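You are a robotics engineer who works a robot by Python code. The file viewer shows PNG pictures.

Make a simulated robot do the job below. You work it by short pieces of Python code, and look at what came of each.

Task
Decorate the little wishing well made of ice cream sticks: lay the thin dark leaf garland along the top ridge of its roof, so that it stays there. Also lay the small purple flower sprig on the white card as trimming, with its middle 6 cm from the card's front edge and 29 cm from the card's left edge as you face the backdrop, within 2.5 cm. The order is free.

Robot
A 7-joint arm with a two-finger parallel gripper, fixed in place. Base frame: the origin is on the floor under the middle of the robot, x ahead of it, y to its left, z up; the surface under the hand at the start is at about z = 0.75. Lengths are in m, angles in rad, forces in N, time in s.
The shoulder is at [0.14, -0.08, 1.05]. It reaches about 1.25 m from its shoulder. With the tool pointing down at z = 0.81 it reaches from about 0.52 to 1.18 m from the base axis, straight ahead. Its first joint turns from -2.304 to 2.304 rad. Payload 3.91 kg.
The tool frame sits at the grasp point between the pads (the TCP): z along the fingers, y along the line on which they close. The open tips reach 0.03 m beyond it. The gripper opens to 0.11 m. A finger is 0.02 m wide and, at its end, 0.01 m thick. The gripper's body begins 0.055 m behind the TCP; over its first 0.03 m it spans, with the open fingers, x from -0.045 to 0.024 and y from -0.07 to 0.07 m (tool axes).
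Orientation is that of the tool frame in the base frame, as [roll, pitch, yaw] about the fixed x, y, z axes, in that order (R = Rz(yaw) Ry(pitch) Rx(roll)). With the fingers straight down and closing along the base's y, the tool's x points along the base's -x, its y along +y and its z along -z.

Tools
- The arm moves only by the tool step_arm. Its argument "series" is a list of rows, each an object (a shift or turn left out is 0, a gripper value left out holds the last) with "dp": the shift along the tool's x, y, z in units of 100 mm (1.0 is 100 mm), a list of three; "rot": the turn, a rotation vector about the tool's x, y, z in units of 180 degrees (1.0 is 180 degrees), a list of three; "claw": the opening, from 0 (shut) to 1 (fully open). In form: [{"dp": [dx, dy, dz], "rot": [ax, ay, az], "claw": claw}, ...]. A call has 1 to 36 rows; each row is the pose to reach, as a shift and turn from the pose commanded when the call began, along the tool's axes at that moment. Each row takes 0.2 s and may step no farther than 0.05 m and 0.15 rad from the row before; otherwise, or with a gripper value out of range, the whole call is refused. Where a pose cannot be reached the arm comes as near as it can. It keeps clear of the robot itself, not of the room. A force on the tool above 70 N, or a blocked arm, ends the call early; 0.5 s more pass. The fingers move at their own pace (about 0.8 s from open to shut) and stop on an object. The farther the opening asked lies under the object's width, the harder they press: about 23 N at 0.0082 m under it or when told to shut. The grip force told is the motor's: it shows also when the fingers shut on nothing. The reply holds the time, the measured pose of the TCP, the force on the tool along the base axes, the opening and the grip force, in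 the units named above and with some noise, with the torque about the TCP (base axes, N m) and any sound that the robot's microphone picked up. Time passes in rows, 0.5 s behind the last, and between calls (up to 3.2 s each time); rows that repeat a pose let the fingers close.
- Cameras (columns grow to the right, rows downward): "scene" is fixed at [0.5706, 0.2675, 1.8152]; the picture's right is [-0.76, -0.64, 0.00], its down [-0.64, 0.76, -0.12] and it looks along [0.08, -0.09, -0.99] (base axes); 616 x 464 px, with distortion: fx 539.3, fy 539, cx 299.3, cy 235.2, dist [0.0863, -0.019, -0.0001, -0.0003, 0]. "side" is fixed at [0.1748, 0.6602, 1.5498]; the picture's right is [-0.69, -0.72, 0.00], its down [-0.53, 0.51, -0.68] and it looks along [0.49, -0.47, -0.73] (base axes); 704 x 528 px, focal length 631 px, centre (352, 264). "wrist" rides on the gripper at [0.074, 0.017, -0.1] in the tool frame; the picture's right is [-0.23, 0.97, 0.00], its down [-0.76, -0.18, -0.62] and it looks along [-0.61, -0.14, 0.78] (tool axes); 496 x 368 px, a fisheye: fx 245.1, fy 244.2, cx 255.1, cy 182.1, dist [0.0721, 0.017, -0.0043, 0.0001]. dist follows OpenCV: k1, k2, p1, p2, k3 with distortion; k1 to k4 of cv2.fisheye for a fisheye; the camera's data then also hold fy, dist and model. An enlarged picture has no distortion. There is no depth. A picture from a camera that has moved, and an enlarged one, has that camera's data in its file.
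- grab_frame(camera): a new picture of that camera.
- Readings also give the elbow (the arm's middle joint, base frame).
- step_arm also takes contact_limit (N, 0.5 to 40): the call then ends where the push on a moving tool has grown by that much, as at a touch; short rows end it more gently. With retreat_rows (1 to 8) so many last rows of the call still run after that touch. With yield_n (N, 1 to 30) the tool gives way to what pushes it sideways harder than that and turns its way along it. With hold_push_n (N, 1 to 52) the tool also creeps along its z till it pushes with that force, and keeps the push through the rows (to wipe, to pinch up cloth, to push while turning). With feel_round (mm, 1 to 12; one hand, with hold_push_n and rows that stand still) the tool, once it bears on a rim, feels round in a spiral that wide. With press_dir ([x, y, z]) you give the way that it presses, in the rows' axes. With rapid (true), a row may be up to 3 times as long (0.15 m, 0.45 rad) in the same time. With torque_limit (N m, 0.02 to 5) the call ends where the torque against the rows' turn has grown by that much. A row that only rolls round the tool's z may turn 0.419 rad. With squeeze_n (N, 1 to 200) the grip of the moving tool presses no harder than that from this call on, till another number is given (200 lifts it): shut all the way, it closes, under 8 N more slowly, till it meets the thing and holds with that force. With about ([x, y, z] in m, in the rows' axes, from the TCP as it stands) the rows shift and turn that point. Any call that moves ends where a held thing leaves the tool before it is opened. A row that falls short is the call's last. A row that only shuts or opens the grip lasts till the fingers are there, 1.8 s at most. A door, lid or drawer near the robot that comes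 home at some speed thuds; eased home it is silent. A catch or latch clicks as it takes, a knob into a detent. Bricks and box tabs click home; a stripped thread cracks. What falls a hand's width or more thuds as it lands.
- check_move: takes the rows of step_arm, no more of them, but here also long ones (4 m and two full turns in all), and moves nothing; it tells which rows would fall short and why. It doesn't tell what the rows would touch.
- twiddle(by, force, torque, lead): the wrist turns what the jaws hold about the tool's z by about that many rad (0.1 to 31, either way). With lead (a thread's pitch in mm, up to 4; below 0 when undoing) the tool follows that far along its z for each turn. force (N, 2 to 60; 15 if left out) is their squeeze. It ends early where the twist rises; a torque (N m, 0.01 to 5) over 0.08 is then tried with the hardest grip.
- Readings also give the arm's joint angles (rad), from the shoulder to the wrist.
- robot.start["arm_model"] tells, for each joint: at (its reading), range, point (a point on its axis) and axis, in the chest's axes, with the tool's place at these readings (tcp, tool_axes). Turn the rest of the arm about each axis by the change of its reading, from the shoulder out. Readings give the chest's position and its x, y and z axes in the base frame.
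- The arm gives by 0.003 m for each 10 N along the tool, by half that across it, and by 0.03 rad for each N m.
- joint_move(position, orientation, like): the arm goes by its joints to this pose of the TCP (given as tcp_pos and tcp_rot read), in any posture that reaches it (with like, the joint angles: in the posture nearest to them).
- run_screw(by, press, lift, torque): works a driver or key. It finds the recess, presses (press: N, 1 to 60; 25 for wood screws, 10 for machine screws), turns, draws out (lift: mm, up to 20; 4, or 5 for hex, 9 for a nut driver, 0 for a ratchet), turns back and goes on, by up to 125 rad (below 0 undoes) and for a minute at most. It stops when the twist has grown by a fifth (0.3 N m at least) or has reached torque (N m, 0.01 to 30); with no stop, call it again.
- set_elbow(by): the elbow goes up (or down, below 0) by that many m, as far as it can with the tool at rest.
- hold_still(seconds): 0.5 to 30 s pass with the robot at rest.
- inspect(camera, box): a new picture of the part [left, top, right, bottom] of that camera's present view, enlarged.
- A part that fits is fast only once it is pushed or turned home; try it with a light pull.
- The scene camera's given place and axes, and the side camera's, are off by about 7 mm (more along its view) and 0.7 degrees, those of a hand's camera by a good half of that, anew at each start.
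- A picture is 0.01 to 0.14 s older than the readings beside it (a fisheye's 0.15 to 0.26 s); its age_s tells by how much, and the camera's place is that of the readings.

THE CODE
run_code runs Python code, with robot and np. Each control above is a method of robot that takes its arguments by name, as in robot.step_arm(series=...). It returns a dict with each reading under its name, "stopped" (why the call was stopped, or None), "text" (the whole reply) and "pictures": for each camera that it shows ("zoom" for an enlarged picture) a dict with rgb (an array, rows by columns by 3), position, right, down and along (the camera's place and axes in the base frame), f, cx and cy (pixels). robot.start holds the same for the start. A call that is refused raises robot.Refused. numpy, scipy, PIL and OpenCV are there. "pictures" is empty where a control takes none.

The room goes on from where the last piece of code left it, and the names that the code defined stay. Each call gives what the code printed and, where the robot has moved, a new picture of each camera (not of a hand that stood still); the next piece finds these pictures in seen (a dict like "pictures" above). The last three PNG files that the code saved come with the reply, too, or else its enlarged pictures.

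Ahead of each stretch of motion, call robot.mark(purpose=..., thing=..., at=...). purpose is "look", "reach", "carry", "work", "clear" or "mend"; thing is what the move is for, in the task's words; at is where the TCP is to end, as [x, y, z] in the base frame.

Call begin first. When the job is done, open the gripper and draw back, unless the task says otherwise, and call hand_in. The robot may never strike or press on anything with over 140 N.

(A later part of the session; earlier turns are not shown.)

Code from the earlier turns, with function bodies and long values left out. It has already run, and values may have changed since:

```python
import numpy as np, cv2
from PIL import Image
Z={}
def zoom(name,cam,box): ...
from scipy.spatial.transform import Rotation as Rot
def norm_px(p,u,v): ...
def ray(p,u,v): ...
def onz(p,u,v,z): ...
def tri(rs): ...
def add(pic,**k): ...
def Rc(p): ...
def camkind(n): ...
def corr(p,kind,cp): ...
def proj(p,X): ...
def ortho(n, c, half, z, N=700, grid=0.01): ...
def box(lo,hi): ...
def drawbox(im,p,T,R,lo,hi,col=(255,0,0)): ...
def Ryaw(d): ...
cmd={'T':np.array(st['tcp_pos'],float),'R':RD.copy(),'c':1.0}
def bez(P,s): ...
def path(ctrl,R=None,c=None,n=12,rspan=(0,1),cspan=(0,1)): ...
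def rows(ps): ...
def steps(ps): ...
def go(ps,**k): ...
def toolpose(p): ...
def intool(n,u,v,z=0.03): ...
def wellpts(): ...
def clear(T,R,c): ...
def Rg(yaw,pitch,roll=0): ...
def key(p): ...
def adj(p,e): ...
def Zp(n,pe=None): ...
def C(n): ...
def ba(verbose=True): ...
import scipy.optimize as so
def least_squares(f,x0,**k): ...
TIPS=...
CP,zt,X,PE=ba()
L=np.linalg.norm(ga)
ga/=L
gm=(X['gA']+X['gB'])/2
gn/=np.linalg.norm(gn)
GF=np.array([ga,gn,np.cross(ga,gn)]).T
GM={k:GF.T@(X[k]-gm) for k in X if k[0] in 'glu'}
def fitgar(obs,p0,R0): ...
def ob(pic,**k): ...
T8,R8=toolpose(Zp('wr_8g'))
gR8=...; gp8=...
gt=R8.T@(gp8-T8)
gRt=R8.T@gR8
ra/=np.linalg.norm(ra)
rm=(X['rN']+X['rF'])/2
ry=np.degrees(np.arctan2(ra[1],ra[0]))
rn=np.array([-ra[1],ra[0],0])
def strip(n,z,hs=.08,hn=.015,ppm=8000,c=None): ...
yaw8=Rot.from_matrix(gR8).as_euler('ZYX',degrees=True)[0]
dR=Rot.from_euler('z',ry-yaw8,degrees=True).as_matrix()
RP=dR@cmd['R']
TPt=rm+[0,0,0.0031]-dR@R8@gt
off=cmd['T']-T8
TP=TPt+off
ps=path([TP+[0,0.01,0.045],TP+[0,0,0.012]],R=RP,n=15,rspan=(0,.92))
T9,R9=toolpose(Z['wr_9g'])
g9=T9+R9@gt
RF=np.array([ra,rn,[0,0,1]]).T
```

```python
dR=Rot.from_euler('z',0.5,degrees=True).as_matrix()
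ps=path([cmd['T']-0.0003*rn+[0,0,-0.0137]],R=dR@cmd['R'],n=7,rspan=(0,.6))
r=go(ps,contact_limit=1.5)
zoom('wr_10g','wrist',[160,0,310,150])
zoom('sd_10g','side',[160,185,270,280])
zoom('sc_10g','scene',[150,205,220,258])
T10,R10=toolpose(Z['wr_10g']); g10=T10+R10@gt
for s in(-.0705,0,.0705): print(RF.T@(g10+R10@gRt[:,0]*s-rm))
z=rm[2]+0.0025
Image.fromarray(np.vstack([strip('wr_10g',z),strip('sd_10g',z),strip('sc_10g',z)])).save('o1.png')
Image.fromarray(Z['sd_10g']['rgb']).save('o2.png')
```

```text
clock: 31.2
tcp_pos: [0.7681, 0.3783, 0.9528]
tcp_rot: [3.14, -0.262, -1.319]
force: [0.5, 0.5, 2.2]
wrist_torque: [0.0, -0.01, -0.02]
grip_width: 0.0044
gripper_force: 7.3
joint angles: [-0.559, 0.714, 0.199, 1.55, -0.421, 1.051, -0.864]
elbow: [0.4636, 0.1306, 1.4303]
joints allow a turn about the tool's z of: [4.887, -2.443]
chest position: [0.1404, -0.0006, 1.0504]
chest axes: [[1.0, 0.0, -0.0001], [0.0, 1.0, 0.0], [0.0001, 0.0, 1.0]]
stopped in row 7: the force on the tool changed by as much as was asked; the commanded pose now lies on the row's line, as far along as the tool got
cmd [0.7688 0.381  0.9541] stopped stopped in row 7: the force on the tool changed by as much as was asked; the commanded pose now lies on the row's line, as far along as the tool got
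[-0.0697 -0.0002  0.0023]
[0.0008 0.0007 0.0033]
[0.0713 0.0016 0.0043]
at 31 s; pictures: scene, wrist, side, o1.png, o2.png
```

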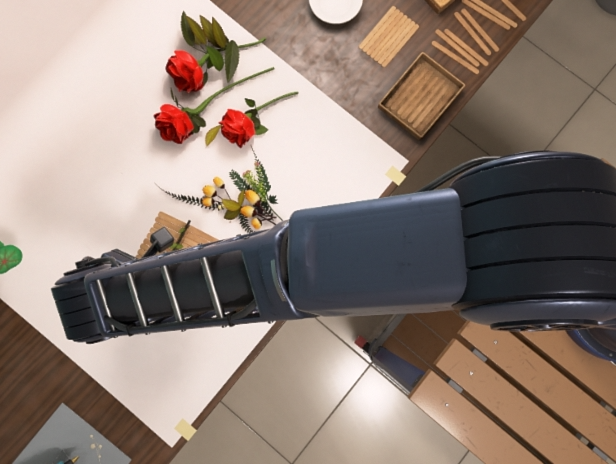

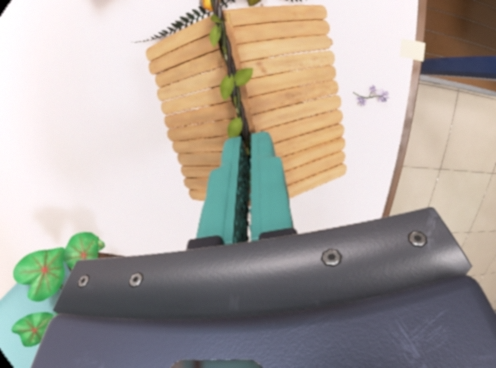

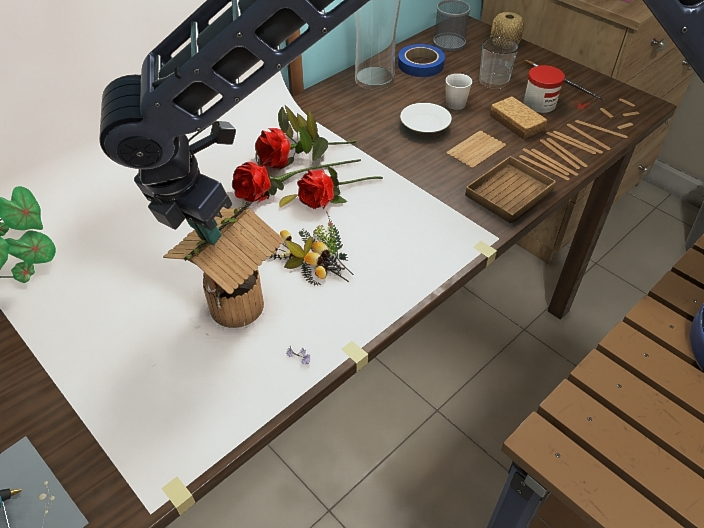

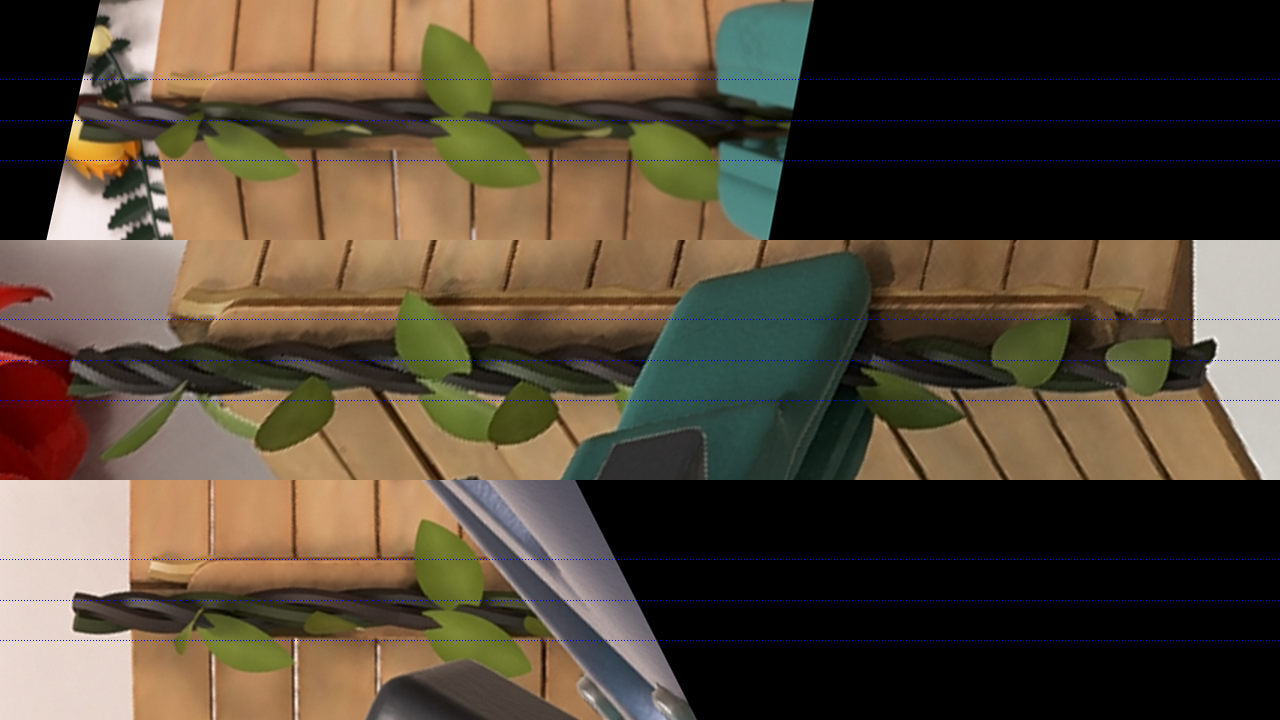

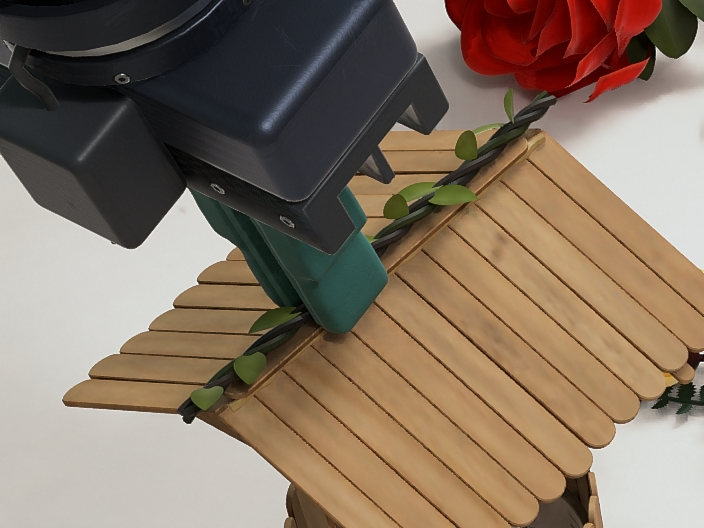

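```python
END=cmd['T']+[-0.03,0.04,0.13]
robot.mark(purpose='clear',thing='thin dark leaf garland',at=END.tolist())
r=go([(cmd['T'],cmd['R'],w/0.11) for w in (0.0045,0.008,0.0115,0.015,0.020,0.026)])
zoom('wr_11g','wrist',[160,20,330,190])
zoom('sd_11g','side',[160,185,270,280])
zoom('sc_11g','scene',[150,205,220,258])
Image.fromarray(np.vstack([strip('wr_11g',z),strip('sd_11g',z),strip('sc_11g',z)])).save('o1.png')
Image.fromarray(Z['sd_11g']['rgb']).save('o2.png')
```

```text
clock: 33.2
tcp_pos: [0.7683, 0.3782, 0.9532]
tcp_rot: [3.14, -0.262, -1.319]
force: [0.6, -0.4, 0.4]
mean force: [0.08, -0.01, 0.18]
wrist_torque: [-0.01, -0.03, 0.01]
grip_width: 0.0259
gripper_force: 0.1
joint angles: [-0.557, 0.714, 0.199, 1.548, -0.421, 1.052, -0.866]
elbow: [0.4636, 0.1306, 1.4303]
joints allow a turn about the tool's z of: [4.887, -2.443]
chest position: [0.1404, -0.0006, 1.0504]
chest axes: [[1.0, 0.0, -0.0001], [0.0, 1.0, 0.0], [0.0001, 0.0, 1.0]]
cmd [0.7688 0.381  0.9541] stopped None
at 33 s; pictures: scene, wrist, side, o1.png, o2.png
```

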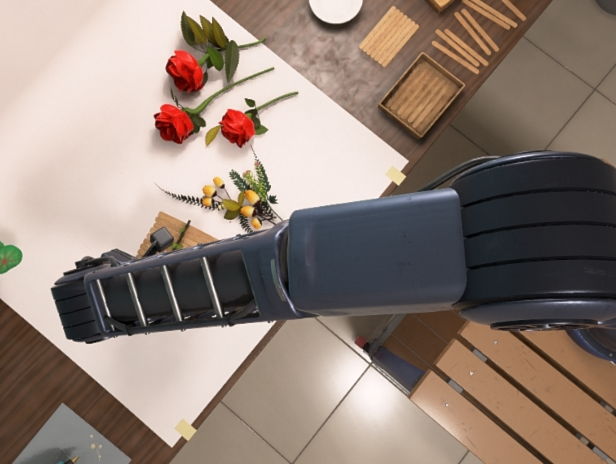

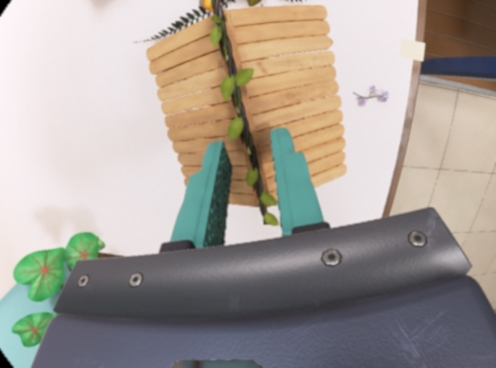

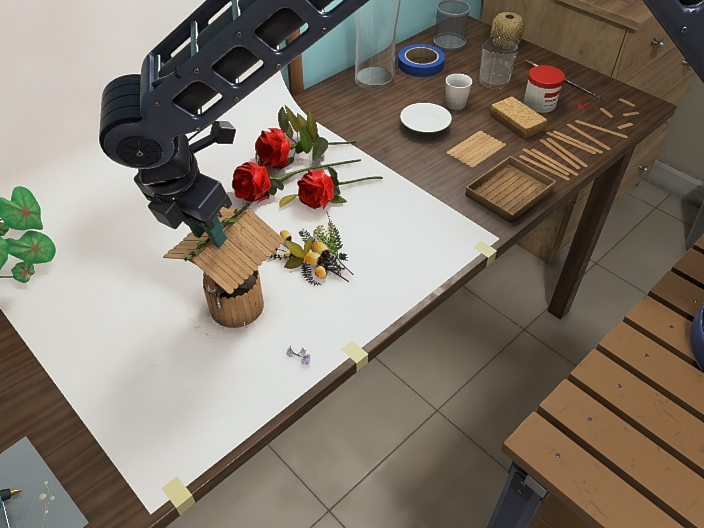

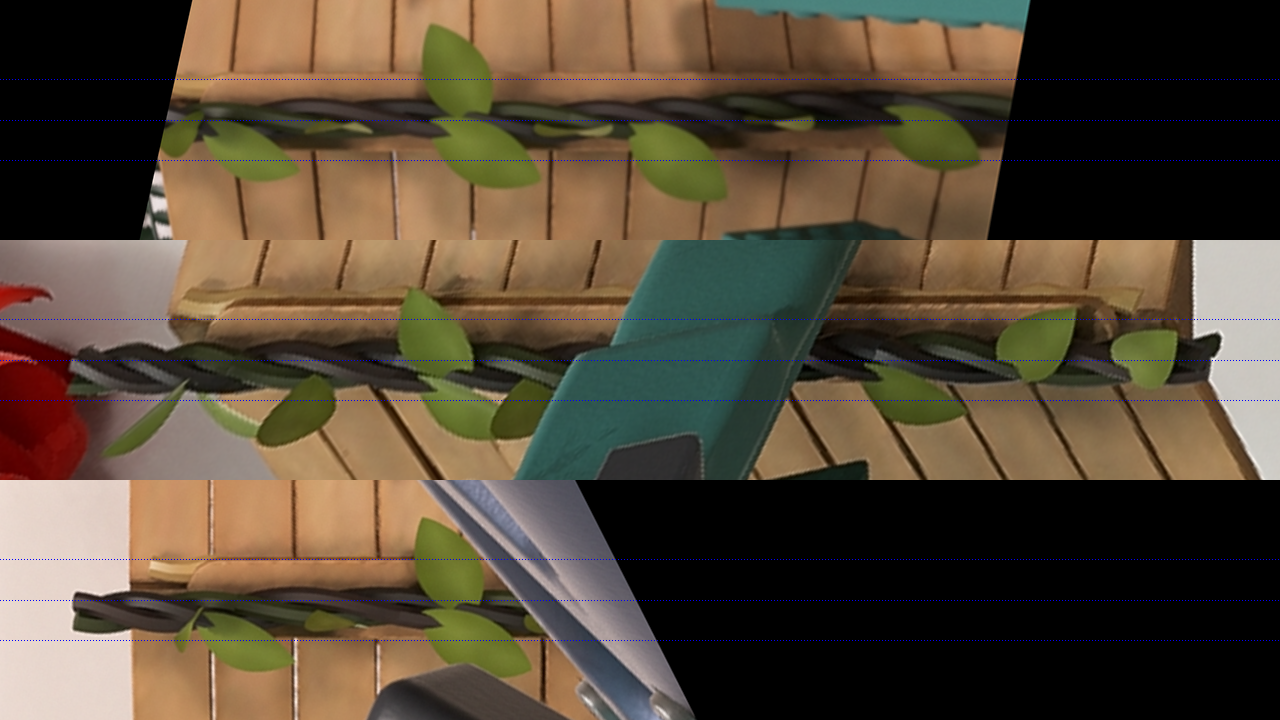

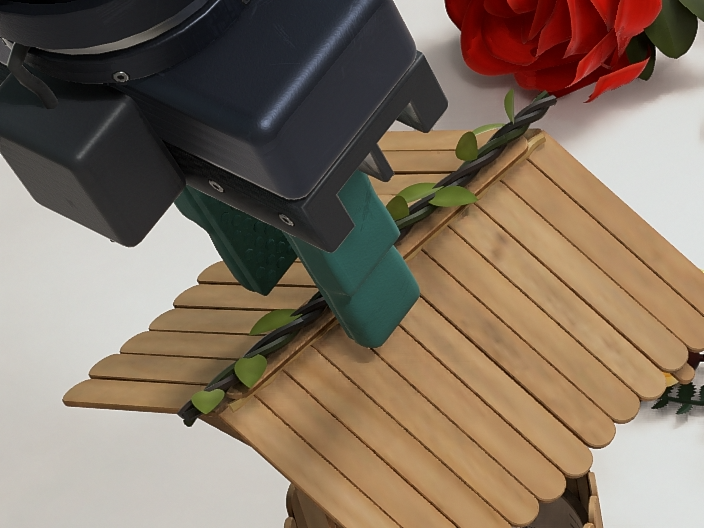

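```python
END=cmd['T']+[-0.02,0.04,0.15]
robot.mark(purpose='clear',thing='thin dark leaf garland',at=END.tolist())
r=go(path([cmd['T']+[0,0,0.08],END],c=1.0,n=11,cspan=(.1,.8)))
zoom('sd_12g','side',[160,185,270,280])
zoom('wr_12','wrist',[170,0,340,140])
zoom('sd_12s','side',[270,333,330,378])
c=X['cL']; e=X['cR']-c; e/=np.linalg.norm(e); f=np.array([-e[1],e[0],0]); tgt=c+0.29*e+0.06*f; print(tgt)
im=ortho('sd_12s',tgt,0.04,zt+0.005,grid=None); cv2.circle(im,(350,350),int(0.025/0.08*700),(255,0,0),1); cv2.drawMarker(im,(350,350),(255,0,0))
Image.fromarray(im).save('o1.png')
Image.fromarray(Z['sd_12g']['rgb']).save('o2.png')
Image.fromarray(Z['wr_12']['rgb']).save('o3.png')
```

```text
clock: 35.8
tcp_pos: [0.7498, 0.4175, 1.1033]
tcp_rot: [3.141, -0.26, -1.319]
force: [0.4, -0.2, -0.3]
wrist_torque: [0.02, 0.02, 0.0]
grip_width: 0.1102
gripper_force: 0.0
joint angles: [-0.588, 0.606, 0.241, 1.414, -0.372, 1.297, -0.895]
elbow: [0.4203, 0.1189, 1.4699]
joints allow a turn about the tool's z of: [4.887, -2.443]
chest position: [0.1404, -0.0006, 1.0504]
chest axes: [[1.0, 0.0, -0.0001], [0.0, 1.0, 0.0], [0.0001, 0.0, 1.0]]
cmd [0.7488 0.421  1.1041] stopped None
[0.634  0.3468 0.7501]
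at 36 s; pictures: scene, wrist, side, o1.png, o2.png, o3.png
```

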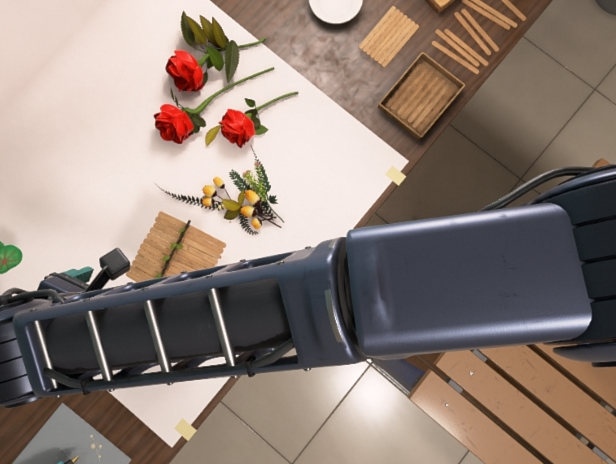

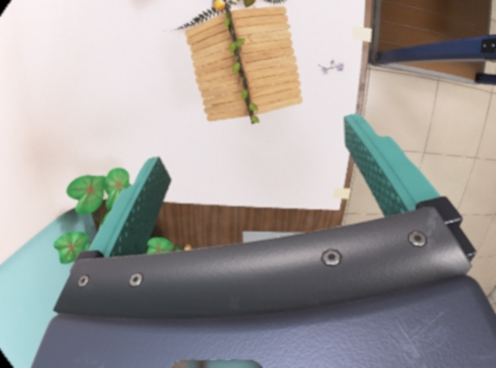

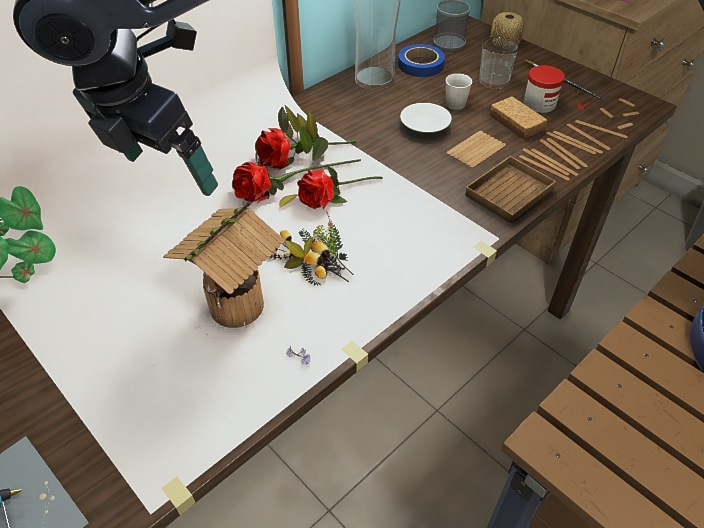

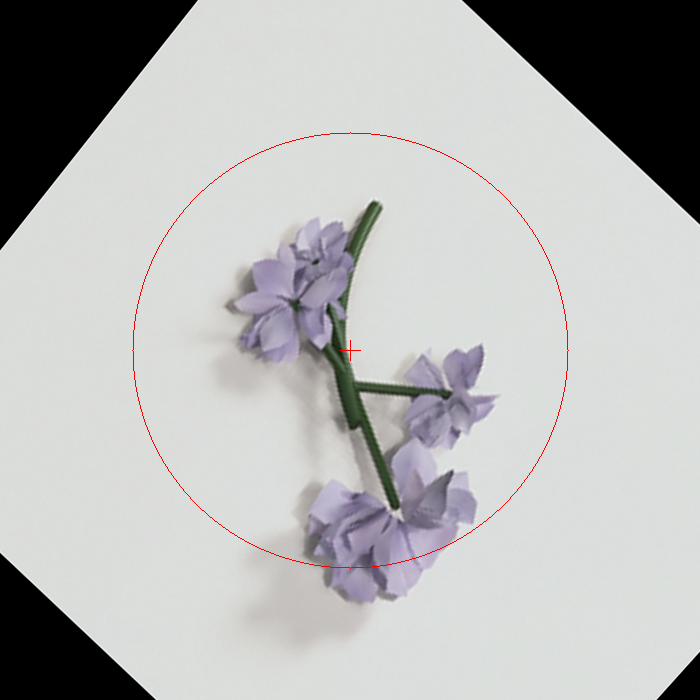

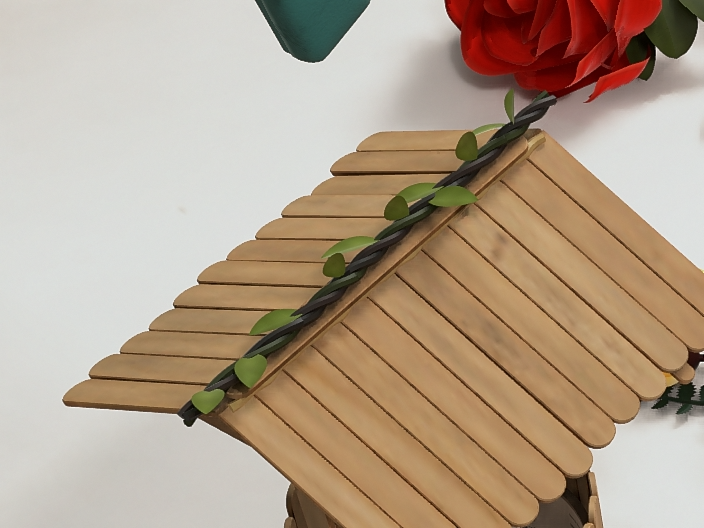

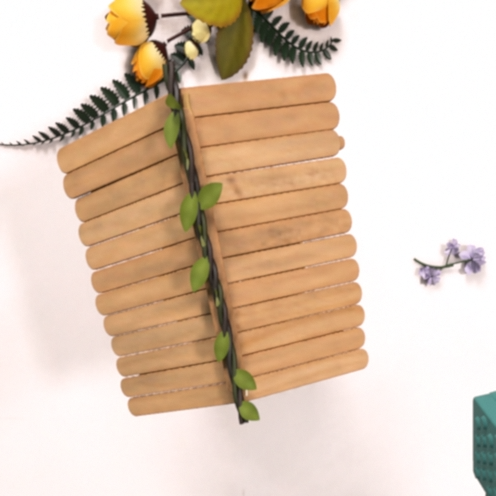

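Request:
hand_in()

```text
Handed in.
```

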